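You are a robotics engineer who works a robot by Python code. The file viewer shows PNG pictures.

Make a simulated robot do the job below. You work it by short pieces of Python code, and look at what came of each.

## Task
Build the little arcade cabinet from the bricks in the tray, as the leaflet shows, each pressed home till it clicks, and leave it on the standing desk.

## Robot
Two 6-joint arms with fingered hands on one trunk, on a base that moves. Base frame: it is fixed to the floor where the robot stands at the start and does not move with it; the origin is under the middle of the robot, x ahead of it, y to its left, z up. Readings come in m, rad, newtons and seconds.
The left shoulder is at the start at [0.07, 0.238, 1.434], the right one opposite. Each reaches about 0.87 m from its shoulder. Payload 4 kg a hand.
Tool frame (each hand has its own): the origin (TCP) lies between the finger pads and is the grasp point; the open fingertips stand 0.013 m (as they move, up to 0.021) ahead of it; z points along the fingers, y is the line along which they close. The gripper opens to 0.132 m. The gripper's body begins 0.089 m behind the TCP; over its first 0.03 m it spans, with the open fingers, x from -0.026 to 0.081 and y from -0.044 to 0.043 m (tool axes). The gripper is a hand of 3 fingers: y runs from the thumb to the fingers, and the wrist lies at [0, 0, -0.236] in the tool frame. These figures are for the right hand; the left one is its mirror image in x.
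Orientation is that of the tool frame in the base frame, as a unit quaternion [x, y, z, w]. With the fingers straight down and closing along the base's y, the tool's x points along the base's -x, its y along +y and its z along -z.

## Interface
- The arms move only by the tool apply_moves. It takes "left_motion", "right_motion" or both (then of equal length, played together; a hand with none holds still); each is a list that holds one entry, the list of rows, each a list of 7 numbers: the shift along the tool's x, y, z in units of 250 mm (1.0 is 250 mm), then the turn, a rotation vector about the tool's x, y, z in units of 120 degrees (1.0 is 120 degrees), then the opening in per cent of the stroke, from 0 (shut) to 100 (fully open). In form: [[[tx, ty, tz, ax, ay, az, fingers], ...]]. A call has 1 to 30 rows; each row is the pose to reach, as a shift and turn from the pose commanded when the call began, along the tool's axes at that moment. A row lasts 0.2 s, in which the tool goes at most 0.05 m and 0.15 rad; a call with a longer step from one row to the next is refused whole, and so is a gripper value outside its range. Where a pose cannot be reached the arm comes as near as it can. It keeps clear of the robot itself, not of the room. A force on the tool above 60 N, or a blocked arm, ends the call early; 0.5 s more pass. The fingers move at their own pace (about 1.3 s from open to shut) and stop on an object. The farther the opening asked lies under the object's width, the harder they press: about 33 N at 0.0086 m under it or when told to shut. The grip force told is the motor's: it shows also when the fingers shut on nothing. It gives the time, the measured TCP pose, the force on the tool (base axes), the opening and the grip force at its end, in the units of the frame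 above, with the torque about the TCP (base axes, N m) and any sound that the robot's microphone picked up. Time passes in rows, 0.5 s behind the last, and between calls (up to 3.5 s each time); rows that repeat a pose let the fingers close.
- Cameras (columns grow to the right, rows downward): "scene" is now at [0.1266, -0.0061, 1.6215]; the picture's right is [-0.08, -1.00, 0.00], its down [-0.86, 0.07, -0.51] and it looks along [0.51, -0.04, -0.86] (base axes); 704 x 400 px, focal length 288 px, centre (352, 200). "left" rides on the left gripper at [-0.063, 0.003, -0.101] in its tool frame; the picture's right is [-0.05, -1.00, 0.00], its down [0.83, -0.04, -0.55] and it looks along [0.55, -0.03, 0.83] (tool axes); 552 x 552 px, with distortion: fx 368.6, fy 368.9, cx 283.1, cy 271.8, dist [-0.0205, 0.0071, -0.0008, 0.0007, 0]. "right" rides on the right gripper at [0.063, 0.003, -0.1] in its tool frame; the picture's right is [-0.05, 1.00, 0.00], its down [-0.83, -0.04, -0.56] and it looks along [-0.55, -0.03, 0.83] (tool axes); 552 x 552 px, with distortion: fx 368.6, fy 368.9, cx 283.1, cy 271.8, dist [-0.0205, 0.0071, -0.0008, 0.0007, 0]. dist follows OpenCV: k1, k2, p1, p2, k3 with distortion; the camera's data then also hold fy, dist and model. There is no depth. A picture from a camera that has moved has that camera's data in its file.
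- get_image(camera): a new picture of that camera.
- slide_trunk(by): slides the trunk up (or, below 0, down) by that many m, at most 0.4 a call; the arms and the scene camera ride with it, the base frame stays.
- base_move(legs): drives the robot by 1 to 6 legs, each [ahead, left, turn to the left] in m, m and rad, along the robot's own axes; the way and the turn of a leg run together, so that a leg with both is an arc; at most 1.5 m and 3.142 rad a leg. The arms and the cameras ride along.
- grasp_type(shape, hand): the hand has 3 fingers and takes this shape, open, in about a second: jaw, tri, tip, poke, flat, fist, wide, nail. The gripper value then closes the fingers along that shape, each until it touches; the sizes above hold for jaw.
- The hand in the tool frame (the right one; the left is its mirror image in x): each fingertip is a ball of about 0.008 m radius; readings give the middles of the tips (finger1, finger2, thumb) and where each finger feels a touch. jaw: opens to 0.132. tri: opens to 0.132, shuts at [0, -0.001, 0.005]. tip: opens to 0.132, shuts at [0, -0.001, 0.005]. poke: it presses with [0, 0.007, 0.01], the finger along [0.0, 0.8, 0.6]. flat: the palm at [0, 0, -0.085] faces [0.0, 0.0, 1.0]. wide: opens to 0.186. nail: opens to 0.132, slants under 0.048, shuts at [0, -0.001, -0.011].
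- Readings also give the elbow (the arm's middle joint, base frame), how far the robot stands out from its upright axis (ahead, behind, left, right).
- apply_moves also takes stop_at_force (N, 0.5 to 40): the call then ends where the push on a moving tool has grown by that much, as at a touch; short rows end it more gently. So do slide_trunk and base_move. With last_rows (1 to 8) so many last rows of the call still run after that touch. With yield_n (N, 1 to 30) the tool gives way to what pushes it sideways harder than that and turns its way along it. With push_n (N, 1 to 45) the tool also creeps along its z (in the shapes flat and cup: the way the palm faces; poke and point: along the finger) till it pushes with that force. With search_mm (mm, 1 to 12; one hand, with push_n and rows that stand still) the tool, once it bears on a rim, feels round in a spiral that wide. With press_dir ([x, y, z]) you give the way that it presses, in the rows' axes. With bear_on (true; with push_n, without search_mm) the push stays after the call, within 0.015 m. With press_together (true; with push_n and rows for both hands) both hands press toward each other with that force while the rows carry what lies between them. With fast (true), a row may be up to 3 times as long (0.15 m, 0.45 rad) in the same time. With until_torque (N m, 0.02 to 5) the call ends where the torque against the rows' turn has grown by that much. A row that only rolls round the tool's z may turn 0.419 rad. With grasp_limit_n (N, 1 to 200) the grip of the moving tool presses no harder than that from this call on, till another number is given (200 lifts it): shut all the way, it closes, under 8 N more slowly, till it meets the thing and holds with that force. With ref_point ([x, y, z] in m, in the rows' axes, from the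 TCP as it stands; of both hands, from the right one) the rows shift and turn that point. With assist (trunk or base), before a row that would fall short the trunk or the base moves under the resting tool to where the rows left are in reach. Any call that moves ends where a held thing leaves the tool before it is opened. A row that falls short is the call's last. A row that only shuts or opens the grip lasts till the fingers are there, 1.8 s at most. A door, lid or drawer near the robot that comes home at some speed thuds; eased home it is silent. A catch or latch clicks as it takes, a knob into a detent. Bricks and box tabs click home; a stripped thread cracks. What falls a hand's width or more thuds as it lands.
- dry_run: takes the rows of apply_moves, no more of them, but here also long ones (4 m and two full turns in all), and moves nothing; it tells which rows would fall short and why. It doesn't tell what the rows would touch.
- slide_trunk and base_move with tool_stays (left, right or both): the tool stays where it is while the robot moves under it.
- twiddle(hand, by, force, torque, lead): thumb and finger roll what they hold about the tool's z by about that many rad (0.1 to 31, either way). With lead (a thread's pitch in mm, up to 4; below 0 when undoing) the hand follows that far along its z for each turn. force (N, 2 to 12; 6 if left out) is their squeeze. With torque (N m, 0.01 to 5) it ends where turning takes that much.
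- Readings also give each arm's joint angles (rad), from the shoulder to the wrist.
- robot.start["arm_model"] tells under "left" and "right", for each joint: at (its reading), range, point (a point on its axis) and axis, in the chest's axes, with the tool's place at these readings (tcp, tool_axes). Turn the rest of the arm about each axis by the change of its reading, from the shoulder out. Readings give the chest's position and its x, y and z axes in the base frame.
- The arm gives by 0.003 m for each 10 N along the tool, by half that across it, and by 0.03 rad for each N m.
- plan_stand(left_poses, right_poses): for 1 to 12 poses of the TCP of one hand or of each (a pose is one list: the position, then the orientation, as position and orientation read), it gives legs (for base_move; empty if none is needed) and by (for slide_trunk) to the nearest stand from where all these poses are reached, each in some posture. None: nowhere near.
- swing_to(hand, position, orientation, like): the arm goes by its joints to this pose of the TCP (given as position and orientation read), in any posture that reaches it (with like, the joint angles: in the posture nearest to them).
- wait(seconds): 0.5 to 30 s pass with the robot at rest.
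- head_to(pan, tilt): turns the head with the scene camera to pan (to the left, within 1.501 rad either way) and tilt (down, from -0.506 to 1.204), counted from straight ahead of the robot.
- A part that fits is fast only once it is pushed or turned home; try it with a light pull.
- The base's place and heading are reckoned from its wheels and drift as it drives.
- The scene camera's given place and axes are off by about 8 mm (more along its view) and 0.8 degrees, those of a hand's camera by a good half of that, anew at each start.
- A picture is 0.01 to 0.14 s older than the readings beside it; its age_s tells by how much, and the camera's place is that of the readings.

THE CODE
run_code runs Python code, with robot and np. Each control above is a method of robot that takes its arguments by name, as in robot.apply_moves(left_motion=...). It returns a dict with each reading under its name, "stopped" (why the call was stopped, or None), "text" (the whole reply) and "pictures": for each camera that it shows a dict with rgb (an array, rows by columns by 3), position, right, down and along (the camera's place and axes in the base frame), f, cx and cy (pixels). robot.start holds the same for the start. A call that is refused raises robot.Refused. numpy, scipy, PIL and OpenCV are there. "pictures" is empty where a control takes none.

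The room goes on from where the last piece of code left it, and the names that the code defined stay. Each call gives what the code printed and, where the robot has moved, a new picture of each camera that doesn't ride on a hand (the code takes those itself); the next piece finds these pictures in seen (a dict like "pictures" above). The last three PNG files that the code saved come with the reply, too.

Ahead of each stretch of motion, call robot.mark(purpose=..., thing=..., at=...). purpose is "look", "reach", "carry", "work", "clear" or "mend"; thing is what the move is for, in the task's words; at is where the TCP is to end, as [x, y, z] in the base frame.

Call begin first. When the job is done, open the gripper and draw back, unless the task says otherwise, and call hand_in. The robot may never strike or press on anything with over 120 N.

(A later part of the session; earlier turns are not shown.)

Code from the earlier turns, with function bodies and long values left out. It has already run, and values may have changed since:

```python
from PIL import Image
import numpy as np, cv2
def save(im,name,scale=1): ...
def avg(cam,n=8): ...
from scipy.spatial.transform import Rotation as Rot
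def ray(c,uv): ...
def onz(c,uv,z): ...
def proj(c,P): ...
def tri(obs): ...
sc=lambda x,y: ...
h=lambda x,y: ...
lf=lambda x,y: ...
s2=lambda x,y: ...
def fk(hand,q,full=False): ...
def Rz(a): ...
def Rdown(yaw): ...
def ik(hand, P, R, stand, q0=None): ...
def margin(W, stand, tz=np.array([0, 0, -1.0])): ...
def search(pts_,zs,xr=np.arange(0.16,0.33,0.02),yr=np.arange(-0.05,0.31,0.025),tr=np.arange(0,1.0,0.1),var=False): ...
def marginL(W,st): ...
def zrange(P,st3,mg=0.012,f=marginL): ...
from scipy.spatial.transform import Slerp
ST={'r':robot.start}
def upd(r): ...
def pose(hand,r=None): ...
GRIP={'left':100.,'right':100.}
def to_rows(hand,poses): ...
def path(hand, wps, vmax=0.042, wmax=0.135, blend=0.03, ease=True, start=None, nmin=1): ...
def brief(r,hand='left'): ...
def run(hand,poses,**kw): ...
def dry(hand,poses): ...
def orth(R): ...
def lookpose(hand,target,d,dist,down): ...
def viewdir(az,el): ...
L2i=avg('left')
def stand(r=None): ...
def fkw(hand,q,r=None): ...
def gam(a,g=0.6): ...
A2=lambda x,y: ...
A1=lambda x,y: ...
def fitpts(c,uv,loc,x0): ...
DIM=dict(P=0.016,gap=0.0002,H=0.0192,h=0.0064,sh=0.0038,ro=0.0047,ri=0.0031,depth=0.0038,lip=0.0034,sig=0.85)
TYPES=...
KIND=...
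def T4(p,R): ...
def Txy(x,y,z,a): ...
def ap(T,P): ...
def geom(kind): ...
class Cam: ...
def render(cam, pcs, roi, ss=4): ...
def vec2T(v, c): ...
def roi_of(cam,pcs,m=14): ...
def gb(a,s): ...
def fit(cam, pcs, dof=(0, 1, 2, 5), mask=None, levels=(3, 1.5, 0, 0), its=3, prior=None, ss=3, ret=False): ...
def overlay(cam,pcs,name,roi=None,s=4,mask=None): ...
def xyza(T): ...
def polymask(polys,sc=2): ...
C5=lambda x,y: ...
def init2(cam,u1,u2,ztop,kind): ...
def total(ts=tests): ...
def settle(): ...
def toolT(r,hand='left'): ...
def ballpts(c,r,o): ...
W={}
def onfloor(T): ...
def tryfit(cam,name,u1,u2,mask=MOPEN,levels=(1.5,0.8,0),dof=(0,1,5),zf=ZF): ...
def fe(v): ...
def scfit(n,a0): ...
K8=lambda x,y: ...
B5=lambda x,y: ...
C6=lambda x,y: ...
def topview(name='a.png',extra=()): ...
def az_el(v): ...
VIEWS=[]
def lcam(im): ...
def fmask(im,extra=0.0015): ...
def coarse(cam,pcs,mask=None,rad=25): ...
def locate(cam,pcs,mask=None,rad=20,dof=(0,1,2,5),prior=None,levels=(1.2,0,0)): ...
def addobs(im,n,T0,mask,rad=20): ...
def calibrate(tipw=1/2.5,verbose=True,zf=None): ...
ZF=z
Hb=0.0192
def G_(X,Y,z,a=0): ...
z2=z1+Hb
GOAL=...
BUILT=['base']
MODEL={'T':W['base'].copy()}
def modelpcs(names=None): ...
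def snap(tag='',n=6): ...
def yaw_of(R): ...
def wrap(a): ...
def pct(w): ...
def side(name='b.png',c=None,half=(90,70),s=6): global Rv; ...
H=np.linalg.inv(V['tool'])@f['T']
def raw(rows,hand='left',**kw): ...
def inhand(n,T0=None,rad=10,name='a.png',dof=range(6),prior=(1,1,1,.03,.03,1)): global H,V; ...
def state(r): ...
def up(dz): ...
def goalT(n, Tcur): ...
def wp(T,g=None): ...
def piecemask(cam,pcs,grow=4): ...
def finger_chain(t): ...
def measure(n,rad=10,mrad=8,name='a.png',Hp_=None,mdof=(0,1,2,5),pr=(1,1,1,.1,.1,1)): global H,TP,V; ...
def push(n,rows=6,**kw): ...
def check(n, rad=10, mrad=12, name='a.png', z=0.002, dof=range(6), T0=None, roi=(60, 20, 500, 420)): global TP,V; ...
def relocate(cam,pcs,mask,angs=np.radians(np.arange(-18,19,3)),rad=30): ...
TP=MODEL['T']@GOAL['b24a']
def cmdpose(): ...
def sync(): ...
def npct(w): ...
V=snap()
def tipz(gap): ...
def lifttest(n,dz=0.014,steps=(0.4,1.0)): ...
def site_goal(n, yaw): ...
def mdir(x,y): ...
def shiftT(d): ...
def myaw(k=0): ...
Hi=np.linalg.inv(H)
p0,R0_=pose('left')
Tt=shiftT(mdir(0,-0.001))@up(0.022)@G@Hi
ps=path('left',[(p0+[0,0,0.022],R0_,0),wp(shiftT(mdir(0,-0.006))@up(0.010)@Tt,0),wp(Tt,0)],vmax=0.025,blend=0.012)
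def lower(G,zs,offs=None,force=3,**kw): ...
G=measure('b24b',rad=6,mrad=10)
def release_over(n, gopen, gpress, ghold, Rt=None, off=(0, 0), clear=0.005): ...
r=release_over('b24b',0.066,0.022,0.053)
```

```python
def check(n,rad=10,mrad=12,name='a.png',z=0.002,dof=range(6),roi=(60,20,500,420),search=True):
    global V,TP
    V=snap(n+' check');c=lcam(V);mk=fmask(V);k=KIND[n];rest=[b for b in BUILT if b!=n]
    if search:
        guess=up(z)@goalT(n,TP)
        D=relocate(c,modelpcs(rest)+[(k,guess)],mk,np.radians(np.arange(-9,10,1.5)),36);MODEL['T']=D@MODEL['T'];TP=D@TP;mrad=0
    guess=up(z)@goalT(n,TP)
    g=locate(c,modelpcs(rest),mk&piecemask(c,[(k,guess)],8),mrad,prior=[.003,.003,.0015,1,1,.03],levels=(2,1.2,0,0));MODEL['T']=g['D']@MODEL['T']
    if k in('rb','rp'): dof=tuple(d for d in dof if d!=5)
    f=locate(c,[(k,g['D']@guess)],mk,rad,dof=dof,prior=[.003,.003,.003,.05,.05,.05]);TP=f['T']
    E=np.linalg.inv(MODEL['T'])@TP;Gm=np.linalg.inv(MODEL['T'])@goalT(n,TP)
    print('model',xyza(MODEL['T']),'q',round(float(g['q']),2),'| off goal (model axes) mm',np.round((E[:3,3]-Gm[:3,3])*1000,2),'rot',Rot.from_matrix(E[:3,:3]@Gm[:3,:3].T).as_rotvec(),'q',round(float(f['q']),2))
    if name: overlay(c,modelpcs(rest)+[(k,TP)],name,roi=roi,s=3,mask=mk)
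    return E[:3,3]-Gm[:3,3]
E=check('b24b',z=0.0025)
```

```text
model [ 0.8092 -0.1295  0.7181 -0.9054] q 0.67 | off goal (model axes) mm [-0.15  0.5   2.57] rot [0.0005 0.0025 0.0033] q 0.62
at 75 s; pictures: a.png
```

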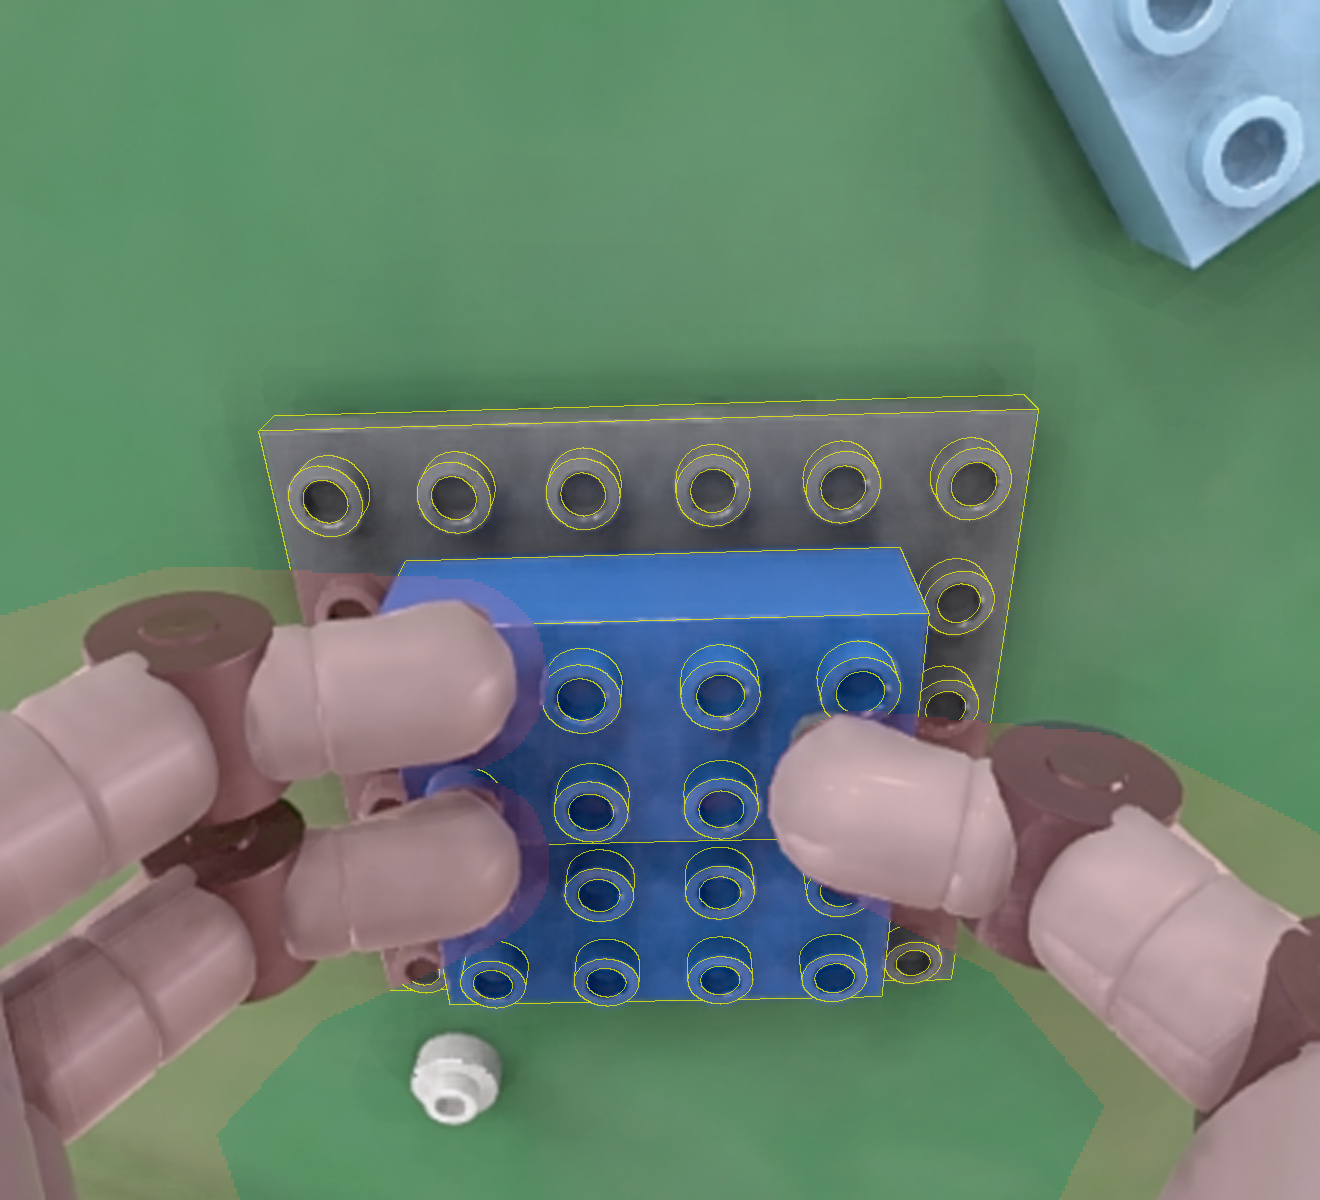

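```python
def press(n,force=20,rows=8,off=(0,0),align=True,z=0.0002,**kw):
    G=goalT(n,TP);hgt=DIM[TYPES[KIND[n]][2]];p0,R0_=pose('left')
    Rt=Rdown(min((xyza(G)[3]+k*np.pi/2 for k in range(-4,5)),key=lambda a:abs(wrap(a-yaw_of(R0_)))))
    c=np.array([*(G[:2,3]+mdir(*off)[:2]),TP[2,3]+hgt+0.004+0.0012])+Rt@np.array([0,0.0008,0])
    if align and (np.linalg.norm((c-p0)[:2])>0.0015 or p0[2]-c[2]>0.006):
        run('left',path('left',[(c,Rt,GRIP['left'])],vmax=0.012,wmax=0.1))
    r=push(force,rows=rows,**kw)
    return 'click' in r['text']
ok=press('b24b');print(ok)
E=check('b24b',z=0.0003);side()
```

```text
t 75.6 stop None p [ 0.7969 -0.1436  0.7488] q [0.945 0.328 0.    0.   ] F [0.3, 0.4, 0.1] w 0.0213 gf 0.0 chest z 1.2741
   > left joints allow a turn about the tool's z of: [2.269, -3.491]
t 77.4 stop None p [ 0.801  -0.1456  0.7379] q [0.945 0.327 0.005 0.007] F [2.9, -4.5, 25.1] w 0.0242 gf 0.1 chest z 1.2746
   > left_mean force: [1.71, -2.79, 11.22]
   > left_touch: [[-0.0099, 0.0168, -0.0063], [0.0104, 0.0168, -0.0071], [-0.0005, -0.0214, -0.0045]]
   > right_mean force: [-0.02, -0.05, -0.18]
   > left joints allow a turn about the tool's z of: [2.269, -3.491]
   tips [[-0.012, 0.0185, -0.0128], [0.0124, 0.0196, -0.0128], [0.0003, -0.0193, -0.0119]]
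  t 77.4 F [2.9, -4.5, 25.1] w 0.0242 gf 0.1 tips [[-12.0, 18.5, -12.8], [12.4, 19.6, -12.8], [0.3, -19.3, -11.9]] touch [[-0.0099, 0.0168, -0.0063], [0.0104, 0.0168, -0.0071], [-0.0005, -0.0214, -0.0045]]
False
model [ 0.8075 -0.1295  0.7173 -0.9051] q 0.69 | off goal (model axes) mm [-0.22  0.6   0.12] rot [0.0118 0.0252 0.004 ] q 0.49
at 77 s; pictures: scene, a.png, b.png
```

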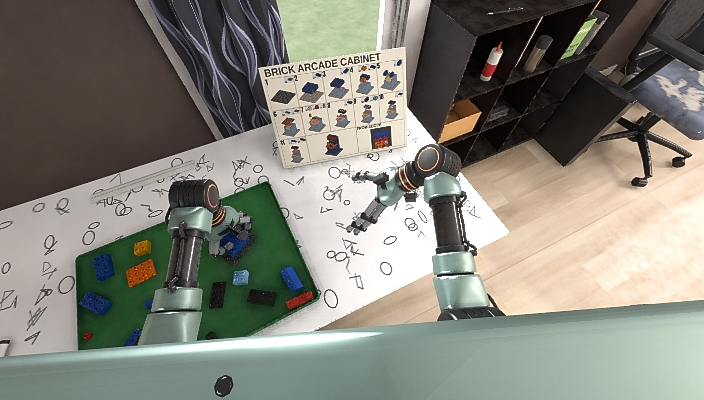

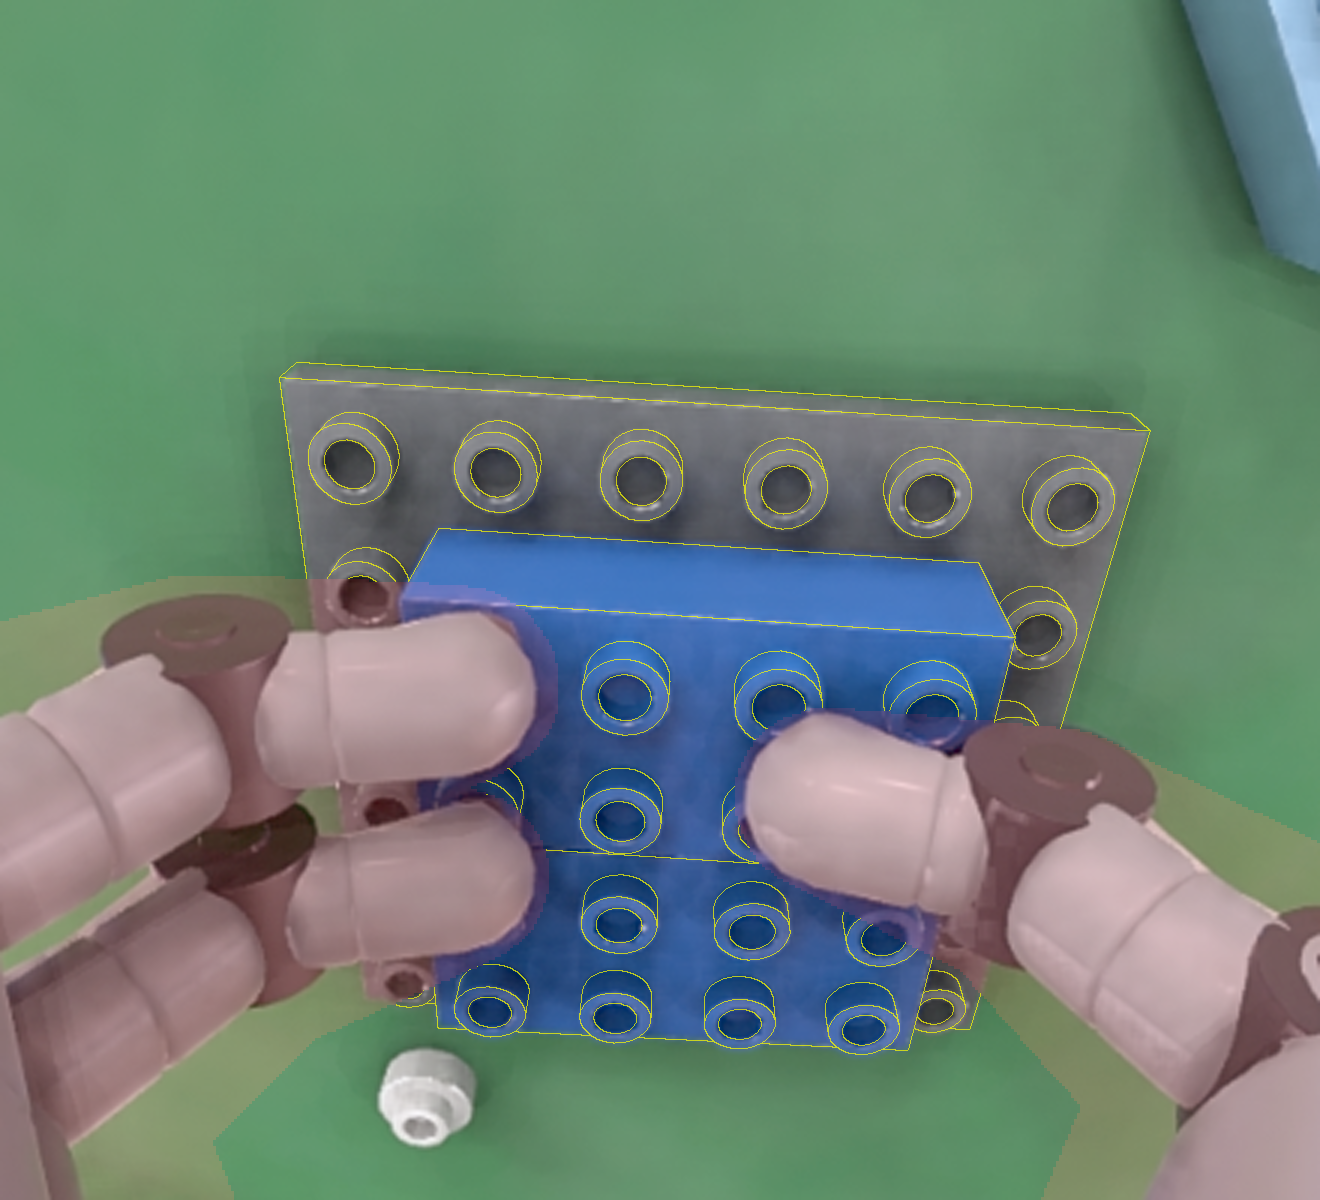

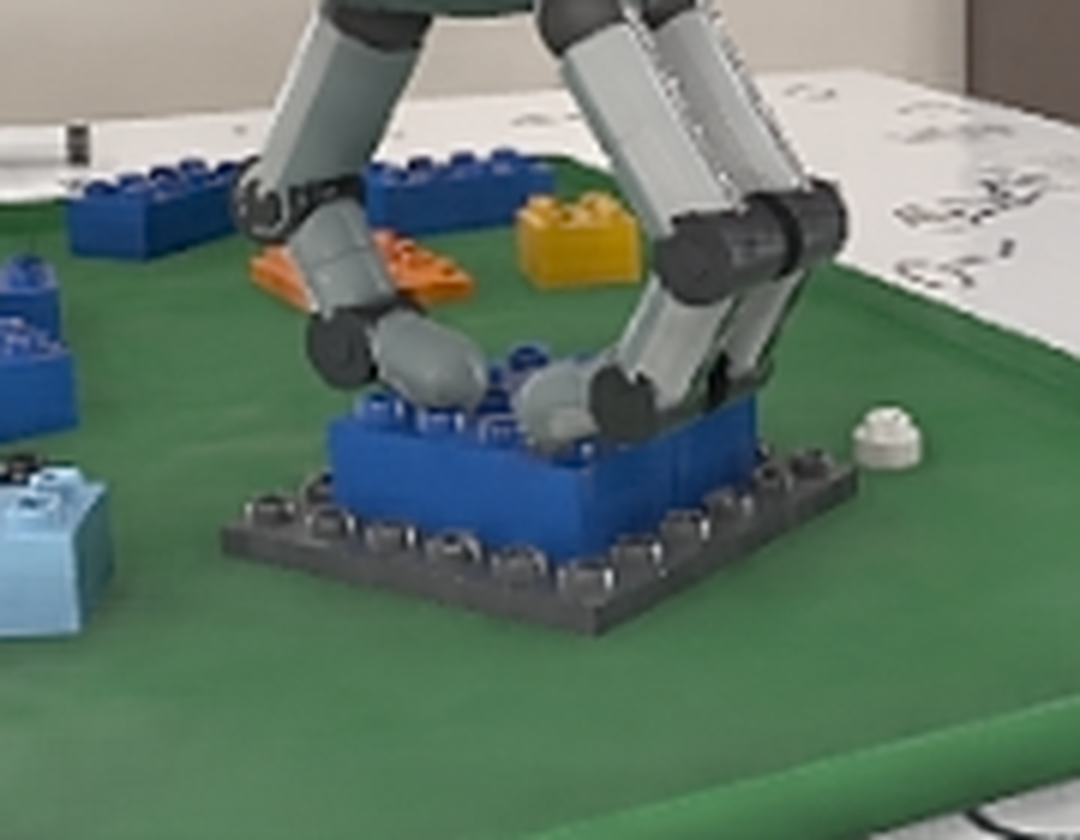

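```python
r=push(28,rows=5)
E=check('b24b',z=0.0003,search=False,mrad=6,rad=5,name=None)
```

```text
t 78.6 stop None p [ 0.8021 -0.1467  0.7357] q [0.944 0.329 0.009 0.008] F [1.1, -6.9, 35.1] w 0.0242 gf 5.0 chest z 1.275
   > left_mean force: [1.4, -4.31, 24.02]
   > left_touch: [[-0.0093, 0.0147, -0.0088], [0.0099, 0.0161, -0.0092], [0.0021, -0.017, -0.0085]]
   > right_mean force: [0.11, -0.11, 0.18]
   > left joints allow a turn about the tool's z of: [2.269, -3.491]
   > heard: click
   tips [[-0.0121, 0.0164, -0.0145], [0.0119, 0.0178, -0.0154], [0.0002, -0.0172, -0.0138]]
  t 78.6 F [1.1, -6.9, 35.1] w 0.0242 gf 5.0 tips [[-12.1, 16.4, -14.5], [11.9, 17.8, -15.4], [0.2, -17.2, -13.8]] touch [[-0.0093, 0.0147, -0.0088], [0.0099, 0.0161, -0.0092], [0.0021, -0.017, -0.0085]]
model [ 0.8091 -0.1295  0.7173 -0.9063] q 0.7 | off goal (model axes) mm [-0.2   0.62 -0.34] rot [0.0064 0.0089 0.0018] q 0.39
at 79 s; pictures: scene
```

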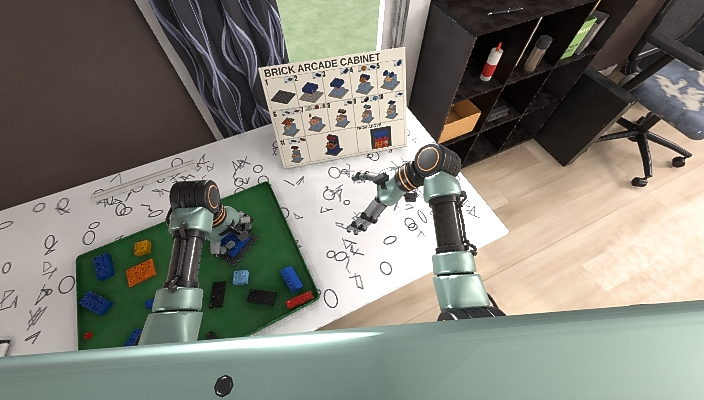

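```python
BUILT.append('b24b')
V0=VIEWS[0];c=lcam(V0);cL2=lcam(L2i)
Rv=avg('right');cr=Cam(Rv)
grp=modelpcs()+[(KIND[n],W[n]) for n in('lb22','white')]
cr.T[:3,3]+=[0.0009,-0.0051,0.0066]
a=gam(Rv['rgb'])[::-1,::-1].copy();Image.fromarray(a[300:460,0:400]).resize((1600,640),Image.BICUBIC).save('a.png')
for z in (0.720,0.724,0.728,0.732,0.736):
    print(z,c.onz([h(250,243),h(656,103),h(1000,10)],z).ravel(),cL2.onz([B5(245,125),B5(555,830),h(678,800)],z).ravel())
print(cr.T[:3,3])
```

```text
0.72 [ 0.9704 -0.2631  0.72    0.8774 -0.2767  0.72    0.8096 -0.2827  0.72  ] [ 0.9667 -0.2639  0.72    0.8763 -0.277   0.72    0.5969 -0.3118  0.72  ]
0.724 [ 0.9687 -0.2636  0.724   0.8778 -0.2769  0.724   0.8116 -0.2829  0.724 ] [ 0.9664 -0.2648  0.724   0.8774 -0.2777  0.724   0.6022 -0.312   0.724 ]
0.728 [ 0.9669 -0.2642  0.728   0.8783 -0.2772  0.728   0.8135 -0.283   0.728 ] [ 0.9662 -0.2657  0.728   0.8785 -0.2784  0.728   0.6076 -0.3122  0.728 ]
0.732 [ 0.9652 -0.2647  0.732   0.8787 -0.2774  0.732   0.8155 -0.2831  0.732 ] [ 0.966  -0.2666  0.732   0.8797 -0.2791  0.732   0.6129 -0.3123  0.732 ]
0.736 [ 0.9635 -0.2653  0.736   0.8791 -0.2777  0.736   0.8174 -0.2832  0.736 ] [ 0.9658 -0.2675  0.736   0.8808 -0.2798  0.736   0.6183 -0.3125  0.736 ]
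[ 0.7062 -0.5799  0.8738]
at 79 s; pictures: a.png
```

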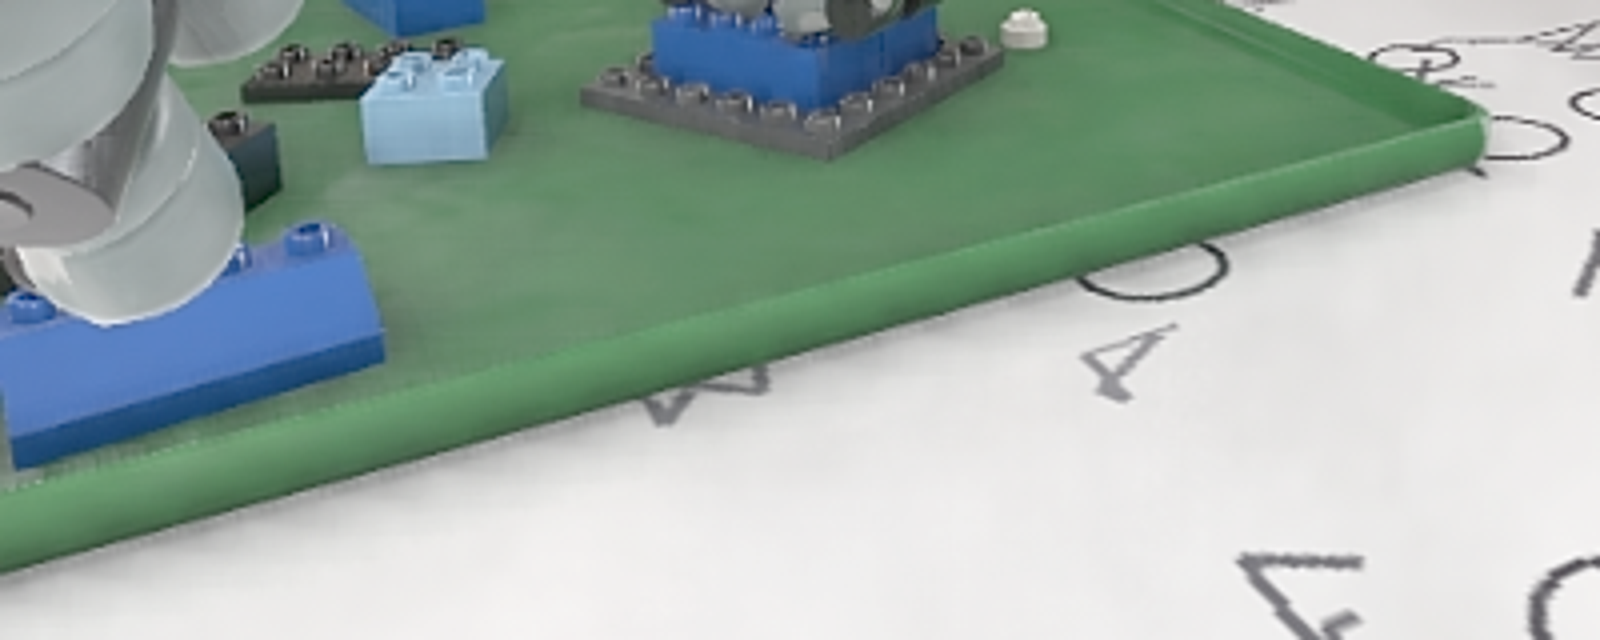

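```python
fl=lambda x,y:(551-(x/4-.5),551-(300+y/4-.5))
rim_y=lambda x:-0.2778+(x-0.878)*0.124
for nm,p,dy in (('top',fl(800,292),0.001),('top',fl(200,440),0.001),('top',fl(1300,163),0.001),('bottom',fl(800,362),-0.002)):
    for z in np.arange(0.70,0.745,0.0002):
        P=cr.onz(p,z)
        if P[1]<rim_y(P[0])+dy: print(nm,P);break
print(ZF)
```

```text
top [ 0.7691 -0.2904  0.7254]
top [ 0.6579 -0.3044  0.7256]
top [ 0.905  -0.2736  0.7266]
bottom [ 0.7678 -0.2936  0.7108]
0.7167313419631652
at 79 s; pictures: none, as the robot has not moved
```

```python
GOAL['b24d']=G_(-1,0,z2,np.pi/2);GOAL['b24e']=G_(1,0,z2,np.pi/2)
DIM['lip']=0.0055
LABEL=dict(b24a='blue 2x4 brick (step 2)',b24b='blue 2x4 brick (step 2)',b24d='blue 2x4 brick (step 3)',b24e='blue 2x4 brick (step 3)',y22='yellow 2x2 brick (step 4)',b24c='blue 2x4 brick (step 4)',
 b12a='blue 1x2 brick (step 5)',b12b='blue 1x2 brick (step 5)',kp24='black 2x4 plate (step 6)',op34='orange 3x4 plate (step 6)',yel='yellow round brick (step 7)',white='white round plate (step 7)',red='red round plate (step 7)',
 k24='black 2x4 brick (step 8)',k12a='black 1x2 brick (step 9)',k12b='black 1x2 brick (step 9)',lb22='light blue 2x2 brick (step 9)',bp34='blue 3x4 plate (step 10)',r14='red 1x4 brick (step 11)',b14='blue slope brick (step 11)')
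def mark(p,n,at): robot.mark(purpose=p,thing=LABEL.get(n,n),at=[float(x) for x in at])
def ypath(wps,y0=None,**kw):
    # waypoints (p,yaw,grip): long turns are split so that they go the intended way round
    p0,R0_=pose('left');y=yaw_of(R0_) if y0 is None else y0;p=p0;g=GRIP['left'];out=[]
    for pb,yb,gb_ in wps:
        k=int(abs(yb-y)/2.5)+1
        for i in range(1,k+1): u=i/k;out.append((p+(np.array(pb)-p)*u,Rdown(y+(yb-y)*u),g+(gb_-g)*u))
        p=np.array(pb);y=yb;g=gb_
    return path('left',out,**kw)
def curyaw():
    # heading of the tool, unwrapped by the wrist's joint reading
    y=yaw_of(pose('left')[1]);q=ST['r']['left_joint angles'];p=pose('left')[0]
    est=q[6]-1.57+np.arctan2(p[1]+0.095,p[0]-0.435)
    return y+2*np.pi*np.round((est-y)/(2*np.pi))
def goto_pre(n,yaw,gap,zpre=0.05,zup=0.022,via=(),off=(0,0),**kw):
    p0,R0_=sync();y0=curyaw();a=xyza(W[n]);pre=np.array([a[0]+off[0],a[1]+off[1],ZF+zpre]);g0=GRIP['left']
    d=(pre-p0)[:2];L=np.linalg.norm(d);u=d/L;zt=max(p0[2]+zup,pre[2])
    wps=[(p0+[0,0,0.012],y0,g0),(np.array([*(p0[:2]+u*min(0.03,L/3)),zt]),y0+(yaw-y0)*0.1,g0)]
    if zt>pre[2]+0.015 and L>0.12: wps.append((np.array([*(p0[:2]+u*0.09),zt]),y0+(yaw-y0)*0.09/L,g0+(pct(gap)-g0)*0.4))
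    wps+=list(via)+[(pre,yaw,pct(gap))]
    ps=ypath(wps,y0,blend=0.015);t=dry('left',ps)
    if 'short' in t or len(ps)>30: print(len(ps),t);return None
    mark('reach',n,pre);r=run('left',ps,**kw);state(r);return r
def find(n,name='a.png',rad=30,angs=np.arange(-9,10,3)):
    global V,H
    V=snap(n+' pre');c=lcam(V);mk=fmask(V);k=KIND[n];rnd=k in('rb','rp')
    D=relocate(c,[(k,W[n])],mk,np.radians([0] if rnd else angs),rad)
    f=locate(c,[(k,D@W[n])],mk,0,dof=(0,1,2) if rnd else (0,1,2,5),prior=[1,1,.001,1,1,1],levels=(2,1.2,0,0))
    print(n,xyza(f['T']),'was',xyza(W[n]),'q',round(float(f['q']),2),'sig',f['sig']);W[n]=f['T'];H=np.linalg.inv(V['tool'])@W[n]
    if name: overlay(c,[(k,W[n])],name,roi=(0,0,552,552),s=2,mask=mk)
print(curyaw(),xyza(W['b24d']))
if goto_pre('b24d',xyza(W['b24d'])[3],0.042): find('b24d')
```

```text
-2.4727103997145328 [ 0.7589  0.2099  0.7167 -2.3305]
commanded - measured [-0.0046  0.0007 -0.0142]
t 81.9 stop None p [0.7589 0.2087 0.7714] q [ 0.919  0.394 -0.006 -0.012] F [0.6, -0.1, 0.2] w 0.0407 gf 0.0 chest z 1.2725
   > left joints allow a turn about the tool's z of: [2.269, -3.665]
  t 81.9 F [0.6, -0.1, 0.2] w 0.0407 gf 0.0 tips [[-11.7, 28.7, -11.3], [12.0, 28.6, -11.1], [0.9, -30.1, -12.3]] touch None
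b24d [ 0.7582  0.207   0.7163 -2.3242] was [ 0.7589  0.2099  0.7167 -2.3305] q 0.74 sig [0.     0.     0.0001 0.0006]
at 82 s; pictures: scene, a.png
```

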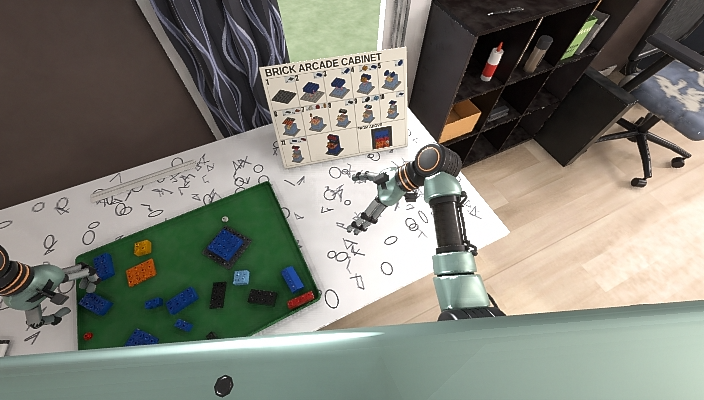

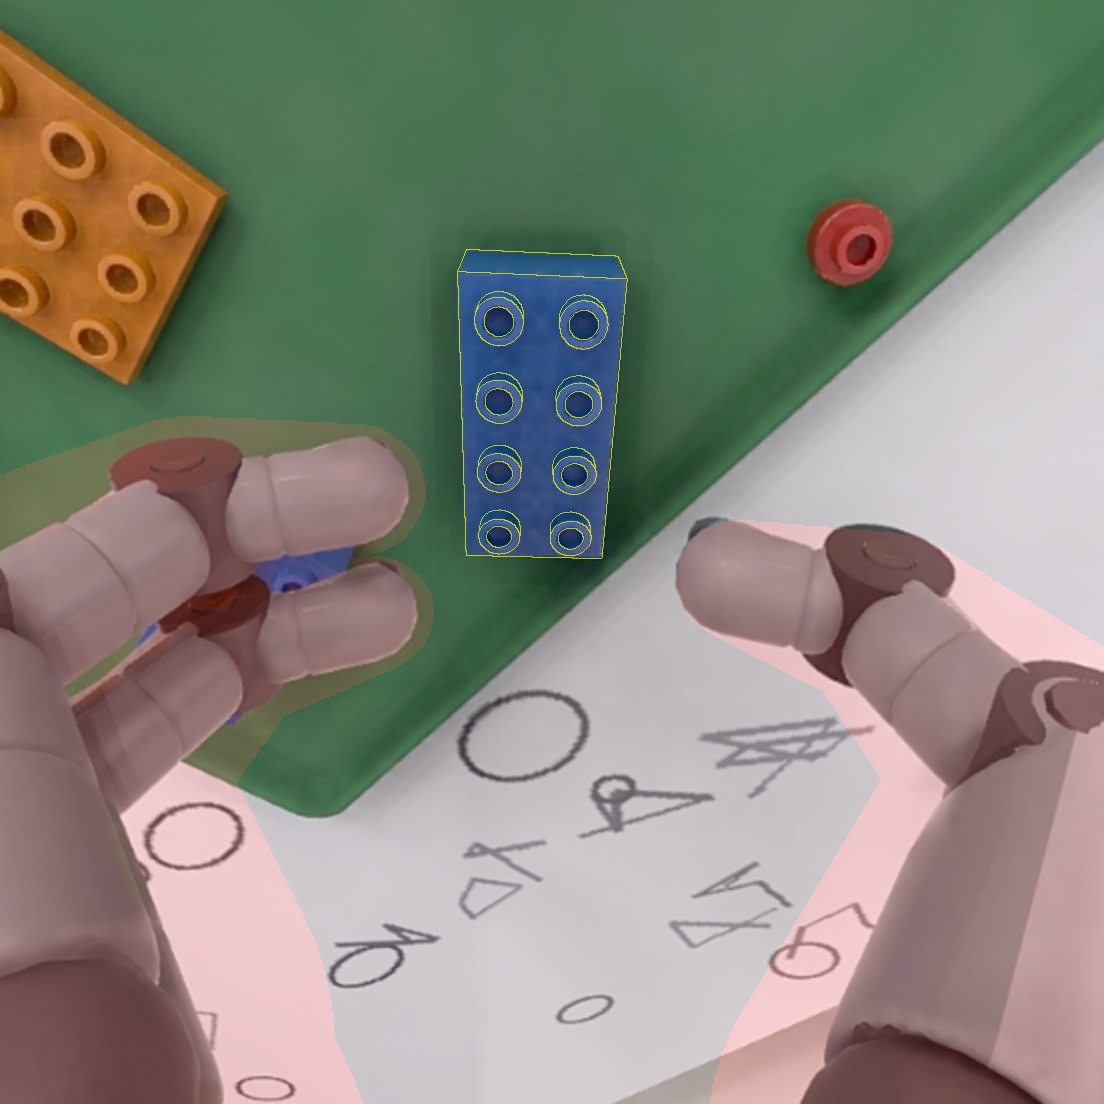

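```python
ZRIM=ZF+0.010
c=lcam(V);mk=fmask(V)
wl=c.onz([h(1100,140),h(345,805)],ZRIM);print(wl)
def walld(P,l): # distance inside a wall line (outer rim edge)
    d=(l[1]-l[0])[:2];d/=np.linalg.norm(d);n=np.array([-d[1],d[0]])
    if n@(np.array([0.75,-0.03])-l[0][:2])<0:n=-n
    return (np.asarray(P)[...,:2]-l[0][:2])@n
a=xyza(W['b24d']);Rg=Rdown(a[3])
for dx in (0,-0.005):
    print(dx,[round(float(walld(a[:3]+Rg@np.array([dx+x,y,0]),wl)),4) for x,y in((0.005,-0.026),(0,-0.030),(0,-0.051))])
def spot(n,rad=16):
    c=lcam(V);k=KIND[n];f=locate(c,[(k,W[n])],fmask(V),rad,dof=(0,1) if k in('rb','rp') else (0,1,5),levels=(2.5,1.2,0,0));print(n,xyza(f['T']),xyza(f['T'])-xyza(W[n]),round(float(f['q']),2))
    if f['q']>0.4: W[n]=f['T']
spot('red');spot('op34');print(walld(W['red'][:3,3],wl))
```

```text
[[0.6432 0.2345 0.7267]
 [0.8932 0.2664 0.7267]]
0 [0.0185, 0.0186, 0.0024]
-0.005 [0.0217, 0.0218, 0.0056]
red [0.687  0.2226 0.7167 0.    ] [-0.0036 -0.004   0.      0.    ] 0.77
op34 [ 0.8053  0.1082  0.7167 -1.3751] [ 0.0009 -0.0006  0.     -0.016 ] 0.7
0.017316004042806178
at 82 s; pictures: none, as the robot has not moved
```

```python
import inspect
print(W['b24d']); print(pose('left')); print(H)
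save(gam(V['rgb'],0.8),'a.png',2)
print({k:np.round(xyza(v),4) for k,v in GOAL.items()})
```

```text
[[-0.6842  0.7293  0.      0.7582]
 [-0.7293 -0.6842  0.      0.207 ]
 [ 0.      0.      1.      0.7163]
 [ 0.      0.      0.      1.    ]]
(array([0.7572, 0.2095, 0.7711]), array([[ 0.6906,  0.7229, -0.0205],
       [ 0.7232, -0.6905,  0.0135],
       [-0.0044, -0.0242, -0.9997]]))
[[-1.      0.009  -0.0044 -0.0008]
 [ 0.0091  0.9997 -0.0242  0.0037]
 [ 0.0041 -0.0242 -0.9997  0.0548]
 [ 0.      0.      0.      1.    ]]
{'base': array([0., 0., 0., 0.]), 'b24a': array([0.    , 0.016 , 0.0064, 0.    ]), 'b24b': array([ 0.    , -0.016 ,  0.0064,  0.    ]), 'b24d': array([-0.016 ,  0.    ,  0.0256,  1.5708]), 'b24e': array([0.016 , 0.    , 0.0256, 1.5708]), 'y22': array([ 0.    , -0.016 ,  0.0448,  0.    ]), 'b24c': array([0.    , 0.016 , 0.0448, 0.    ]), 'b12a': array([-0.024 , -0.016 ,  0.0448,  1.5708]), 'b12b': array([ 0.024 , -0.016 ,  0.0448,  1.5708]), 'kp24': array([0.   , 0.016, 0.064, 0.   ]), 'op34': array([ 0.   , -0.024,  0.064,  0.   ]), 'yel': array([-0.024 , -0.024 ,  0.0704,  0.    ]), 'white': array([ 0.024 , -0.024 ,  0.0704,  0.    ]), 'red': array([ 0.008 , -0.04  ,  0.0704,  0.    ]), 'k24': array([0.    , 0.016 , 0.0704, 0.    ]), 'k12a': array([0.024 , 0.016 , 0.0896, 1.5708]), 'k12b': array([-0.024 ,  0.016 ,  0.0896,  1.5708]), 'lb22': array([0.    , 0.016 , 0.0896, 0.    ]), 'bp34': array([0.    , 0.008 , 0.1088, 0.    ]), 'r14': array([ 0.    , -0.008 ,  0.1152,  0.    ]), 'b14': array([0.    , 0.016 , 0.1152, 0.    ])}
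at 82 s; pictures: a.png
```

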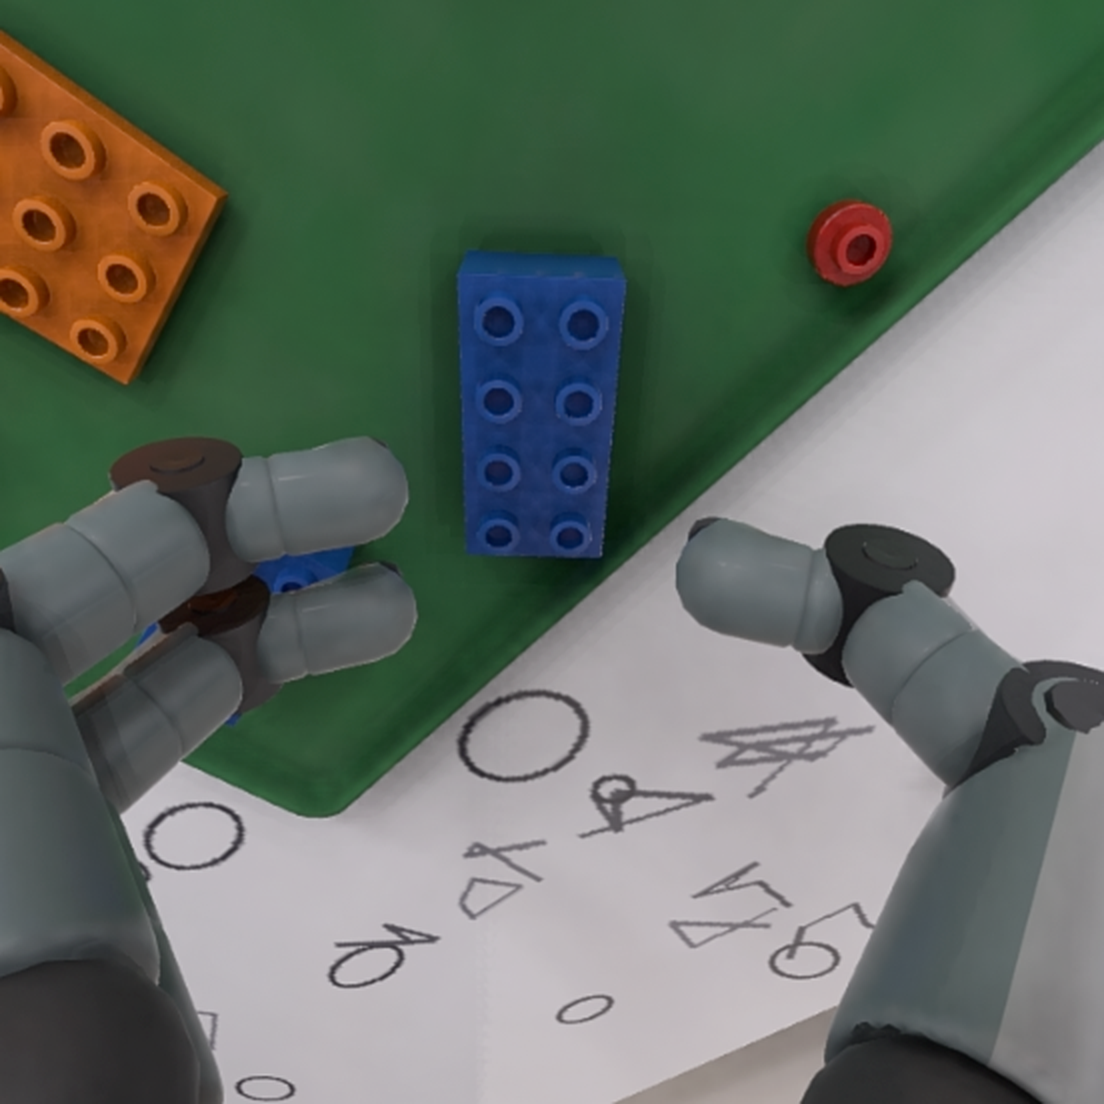

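```python
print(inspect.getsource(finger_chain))
for t in ST['r']['left_fingertips']:
    print(np.round(finger_chain(t)*1000,1))
print(wl)
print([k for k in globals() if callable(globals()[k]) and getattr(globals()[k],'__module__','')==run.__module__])
```

```text
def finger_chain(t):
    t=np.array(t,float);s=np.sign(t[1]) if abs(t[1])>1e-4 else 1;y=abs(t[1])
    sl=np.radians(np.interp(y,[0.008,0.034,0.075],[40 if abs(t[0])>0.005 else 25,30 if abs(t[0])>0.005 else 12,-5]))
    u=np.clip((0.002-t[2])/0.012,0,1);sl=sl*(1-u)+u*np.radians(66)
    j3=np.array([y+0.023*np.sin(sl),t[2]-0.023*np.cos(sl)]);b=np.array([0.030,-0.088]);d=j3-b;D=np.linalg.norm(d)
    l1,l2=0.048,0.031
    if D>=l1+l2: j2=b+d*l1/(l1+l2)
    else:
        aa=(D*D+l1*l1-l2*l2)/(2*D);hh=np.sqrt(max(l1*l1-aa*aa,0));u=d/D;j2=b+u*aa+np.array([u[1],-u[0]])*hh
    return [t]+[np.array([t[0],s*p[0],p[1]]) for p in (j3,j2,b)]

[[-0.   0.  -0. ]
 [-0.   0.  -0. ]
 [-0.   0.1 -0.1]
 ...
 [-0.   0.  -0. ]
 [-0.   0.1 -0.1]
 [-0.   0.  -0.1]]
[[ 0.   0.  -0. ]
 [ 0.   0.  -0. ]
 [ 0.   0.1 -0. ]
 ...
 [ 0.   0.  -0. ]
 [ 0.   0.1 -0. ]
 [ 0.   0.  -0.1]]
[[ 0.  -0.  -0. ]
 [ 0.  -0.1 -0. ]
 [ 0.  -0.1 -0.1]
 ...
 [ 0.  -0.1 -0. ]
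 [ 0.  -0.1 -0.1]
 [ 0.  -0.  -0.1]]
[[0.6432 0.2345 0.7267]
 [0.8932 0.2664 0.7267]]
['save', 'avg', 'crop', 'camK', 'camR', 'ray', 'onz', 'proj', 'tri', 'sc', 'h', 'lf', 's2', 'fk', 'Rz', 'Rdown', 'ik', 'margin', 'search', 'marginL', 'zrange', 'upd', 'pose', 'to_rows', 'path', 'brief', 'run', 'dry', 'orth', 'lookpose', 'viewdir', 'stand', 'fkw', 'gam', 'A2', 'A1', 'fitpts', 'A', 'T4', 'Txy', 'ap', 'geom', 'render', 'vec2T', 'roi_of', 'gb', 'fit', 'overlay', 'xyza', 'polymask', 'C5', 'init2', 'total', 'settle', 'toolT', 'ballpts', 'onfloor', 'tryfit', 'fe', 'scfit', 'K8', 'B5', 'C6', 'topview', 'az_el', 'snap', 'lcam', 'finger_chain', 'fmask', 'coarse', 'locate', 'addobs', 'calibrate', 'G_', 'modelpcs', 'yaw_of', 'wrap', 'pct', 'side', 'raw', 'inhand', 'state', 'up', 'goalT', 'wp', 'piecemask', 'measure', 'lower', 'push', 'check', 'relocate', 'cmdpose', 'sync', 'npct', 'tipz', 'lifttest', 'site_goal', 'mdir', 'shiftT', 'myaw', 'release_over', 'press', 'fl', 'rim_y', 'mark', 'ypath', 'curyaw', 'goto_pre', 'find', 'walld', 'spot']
at 82 s; pictures: none, as the robot has not moved
```

```python
tips=ST['r']['left_fingertips'];print(tips)
n='b24d';a=xyza(W[n])
for ox in (0,-0.005,-0.008):
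    R=Rdown(a[3]);p=np.array([a[0],a[1],ZF+0.001])+R@np.array([ox,0.0008,0])
    for t in tips:
        ch=np.array(finger_chain(t));Pw=ch@R.T+p
        print(ox,np.round(walld(Pw[:2],wl)*1000,1),np.round((Pw[:2,2]-ZF)*1000,1))
print(R)
```

```text
[[-0.0117, 0.0287, -0.0113], [0.012, 0.0286, -0.0111], [0.0009, -0.0301, -0.0123]]
0 [72.  88.2] [12.3 21.7]
0 [56.8 73. ] [12.1 21.5]
0 [18.6  2.4] [13.3 22.7]
-0.005 [75.1 91.3] [12.3 21.7]
-0.005 [60.  76.2] [12.1 21.5]
-0.005 [21.8  5.6] [13.3 22.7]
-0.008 [77.1 93.3] [12.3 21.7]
-0.008 [61.9 78.1] [12.1 21.5]
-0.008 [23.7  7.5] [13.3 22.7]
[[ 0.6842  0.7293  0.    ]
 [ 0.7293 -0.6842  0.    ]
 [ 0.      0.     -1.    ]]
at 82 s; pictures: none, as the robot has not moved
```

```python
def graspT(n,yaw,off=(0,0),z=0.001,k=0):
    a=xyza(W[n]);rnd=KIND[n] in('rb','rp')
    yw=yaw if rnd else min((a[3]+j*np.pi/2 for j in range(-6,7)),key=lambda b:abs(b-yaw))
    R=Rdown(yw);return T4(np.array([a[0],a[1],ZF+z])+R@np.array([off[0],0.0008+off[1],0]),R)
def grab(n,gap,off=(0,0),z=0.001,shut=2,**kw):
    global H
    p0,R0_=sync();Tg=graspT(n,curyaw(),off,z)
    mid=Tg[:3,3]+[0,0,min(0.026,(p0[2]-Tg[2,3])*0.55)]
    ps=path('left',[(mid,Tg[:3,:3],pct(gap)),(Tg[:3,3],Tg[:3,:3],pct(gap))],vmax=0.02,blend=0.008)
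    ps+=[(Tg[:3,3],Tg[:3,:3],0)]*shut
    mark('reach',n,Tg[:3,3]);r=run('left',ps,grasp_limit_n=5,**kw);state(r);H=np.linalg.inv(Tg)@W[n];return r
r=grab('b24d',0.042,off=(-0.003,0),shut=1)
T=inhand('b24d');
```

```text
commanded - measured [ 0.0014 -0.0003  0.0012]
t 84.3 stop None p [0.7578 0.2035 0.7205] q [ 0.917  0.398  0.003 -0.003] F [1.0, -0.1, 3.7] w 0.0239 gf 3.1 chest z 1.2738
   > left joints allow a turn about the tool's z of: [2.269, -3.665]
  t 84.3 F [1.0, -0.1, 3.7] w 0.0239 gf 3.1 tips [[-11.6, 19.4, -9.5], [11.3, 19.6, -10.1], [-0.3, -22.8, -10.9]] touch None
in tool [ 0.0035 -0.0008  0.0043] tilt [-0.0035 -0.0005] yaw 0.0026 world [ 0.7597  0.2091  0.7163 -2.3217] q 0.65
at 84 s; pictures: scene, a.png
```

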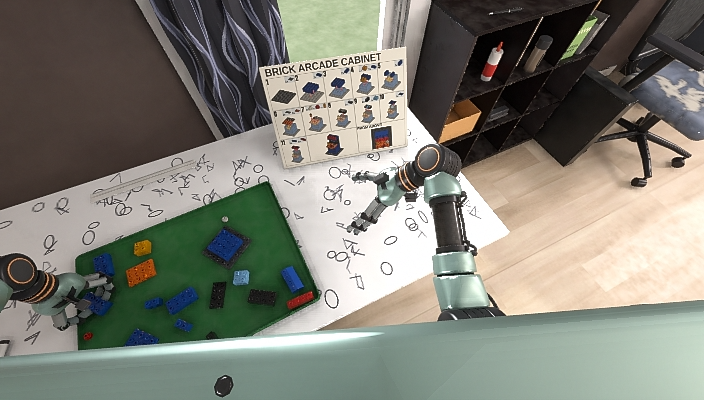

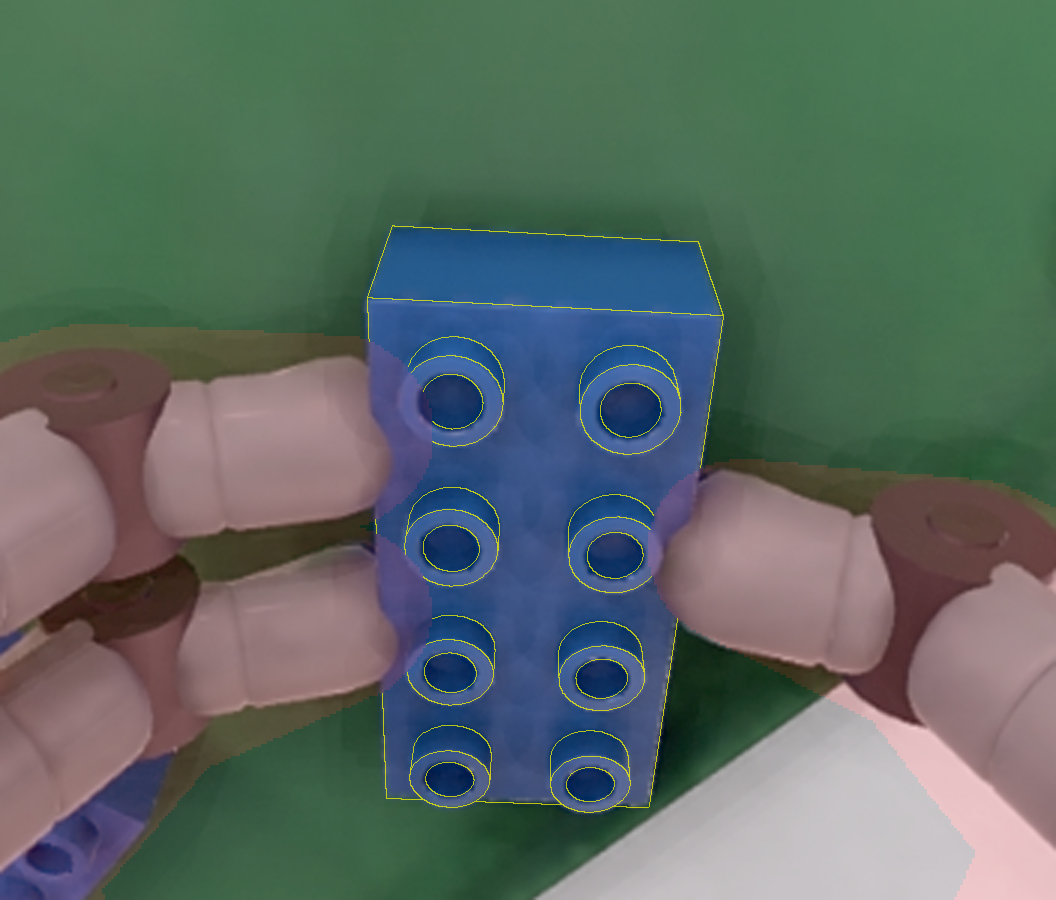

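```python
def carry(n,yaw,zh=0.018,lift=0.028,via=(),off=(0,0),zover=0.004,go=True,slow=(0.004,0.011)):
    p0,R0_=sync();pc=pose('left')[0];y0=curyaw();g=GRIP['left']
    G=site_goal(n,yaw);Tt=shiftT(mdir(*off))@up(zh)@G@np.linalg.inv(H);yt=yaw+wrap(yaw_of(Tt[:3,:3])-yaw);pt=Tt[:3,3]
    ps=[(p0+[0,0,s],R0_,g) for s in slow]
    d=(pt-p0)[:2];L=np.linalg.norm(d);u=d/L;zt=pt[2]+zover;h=zt-p0[2]
    wps=[(p0+[0,0,lift],y0,g)]
    f=min(0.45,max(0.05,(h-lift))/L)
    wps+=list(via) if len(via) else [(np.array([*(p0[:2]+d*f),zt]),y0+(yt-y0)*f,g)]
    wps+=[(np.array([*(pt[:2]-u*0.008),zt]),yt,g),(pt,yt,g)]
    return ps,wps,Tt,y0
```

```text
at 84 s; pictures: none, as the robot has not moved
```

```python
def carry(n,yaw,zh=0.018,lift=0.028,via=(),off=(0,0),zover=0.004,go=True,slow=(0.003,0.010),vmax=0.036,**kw):
    p0,R0_=sync();y0=curyaw();g=GRIP['left']
    G=site_goal(n,yaw);Tt=shiftT(mdir(*off))@up(zh)@G@np.linalg.inv(H);yt=yaw+wrap(yaw_of(Tt[:3,:3])-yaw);pt=Tt[:3,3]
    Rl=Rdown(y0);ps=[(p0+[0,0,s],Rl,g) for s in slow]
    d=(pt-p0)[:2];L=np.linalg.norm(d);u=d/L;zt=pt[2]+zover;h=zt-p0[2]
    wps=[(p0+[0,0,lift],y0)]
    f=min(0.45,max(0.04,(h-lift)*0.8)/L)
    wps+=list(via) if len(via) else [(np.array([*(p0[:2]+d*f),zt]),y0+(yt-y0)*f)]
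    wps+=[(np.array([*(pt[:2]-u*0.008),zt]),yt)]
    out=[];p=ps[-1][0];y=y0
    for pb,yb in wps:
        k=int(abs(yb-y)/2.5)+1
        for i in range(1,k+1): out.append((p+(pb-p)*i/k,Rdown(y+(yb-y)*i/k),g))
        p,y=pb,yb
    out.append((pt,Tt[:3,:3],g))
    ps+=path('left',out,start=ps[-1][:2],blend=0.012,vmax=vmax)
    t=dry('left',ps[:30])
    if 'short' in t or len(ps)>30 or not go: print(len(ps),t,pt,yt);return ps
    mark('carry',n,(G@np.linalg.inv(H))[:3,3]);r=run('left',ps,**kw);state(r);return r
r=carry('b24d',myaw(-1))
G=measure('b24d',rad=16,mrad=14);side()
```

```text
commanded - measured [ 0.0006 -0.0008 -0.0013]
t 88.2 stop None p [ 0.799  -0.1211  0.7674] q [ 0.945  0.327 -0.003  0.004] F [-0.4, -0.2, 0.8] w 0.0221 gf 5.1 chest z 1.2726
   > left_touch: [[-0.012, 0.0131, -0.0043], [0.0105, 0.0125, -0.0027], [-0.0012, -0.0185, -0.0025]]
   > left joints allow a turn about the tool's z of: [2.269, -3.491]
  t 88.2 F [-0.4, -0.2, 0.8] w 0.0221 gf 5.1 tips [[-13.2, 17.9, -9.8], [12.2, 18.2, -9.9], [-0.3, -22.8, -10.9]] touch [[-0.012, 0.0131, -0.0043], [0.0105, 0.0125, -0.0027], [-0.0012, -0.0185, -0.0025]]
held: in tool [ 0.0042 -0.0015  0.0052] tilt [-0.0107 -0.0103] q 0.56 sig [0.     0.     0.     0.0015 0.0013 0.0007]
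model [ 0.8003 -0.1301  0.7161 -0.9069] moved [-0.0088 -0.0005 -0.0012] q -0.08 sig [0.     0.     0.0001 0.0009]
piece vs goal mm [-9.55  4.52 21.51] rot [ 0.0147 -0.0018  0.0038]
at 88 s; pictures: scene, a.png, b.png
```

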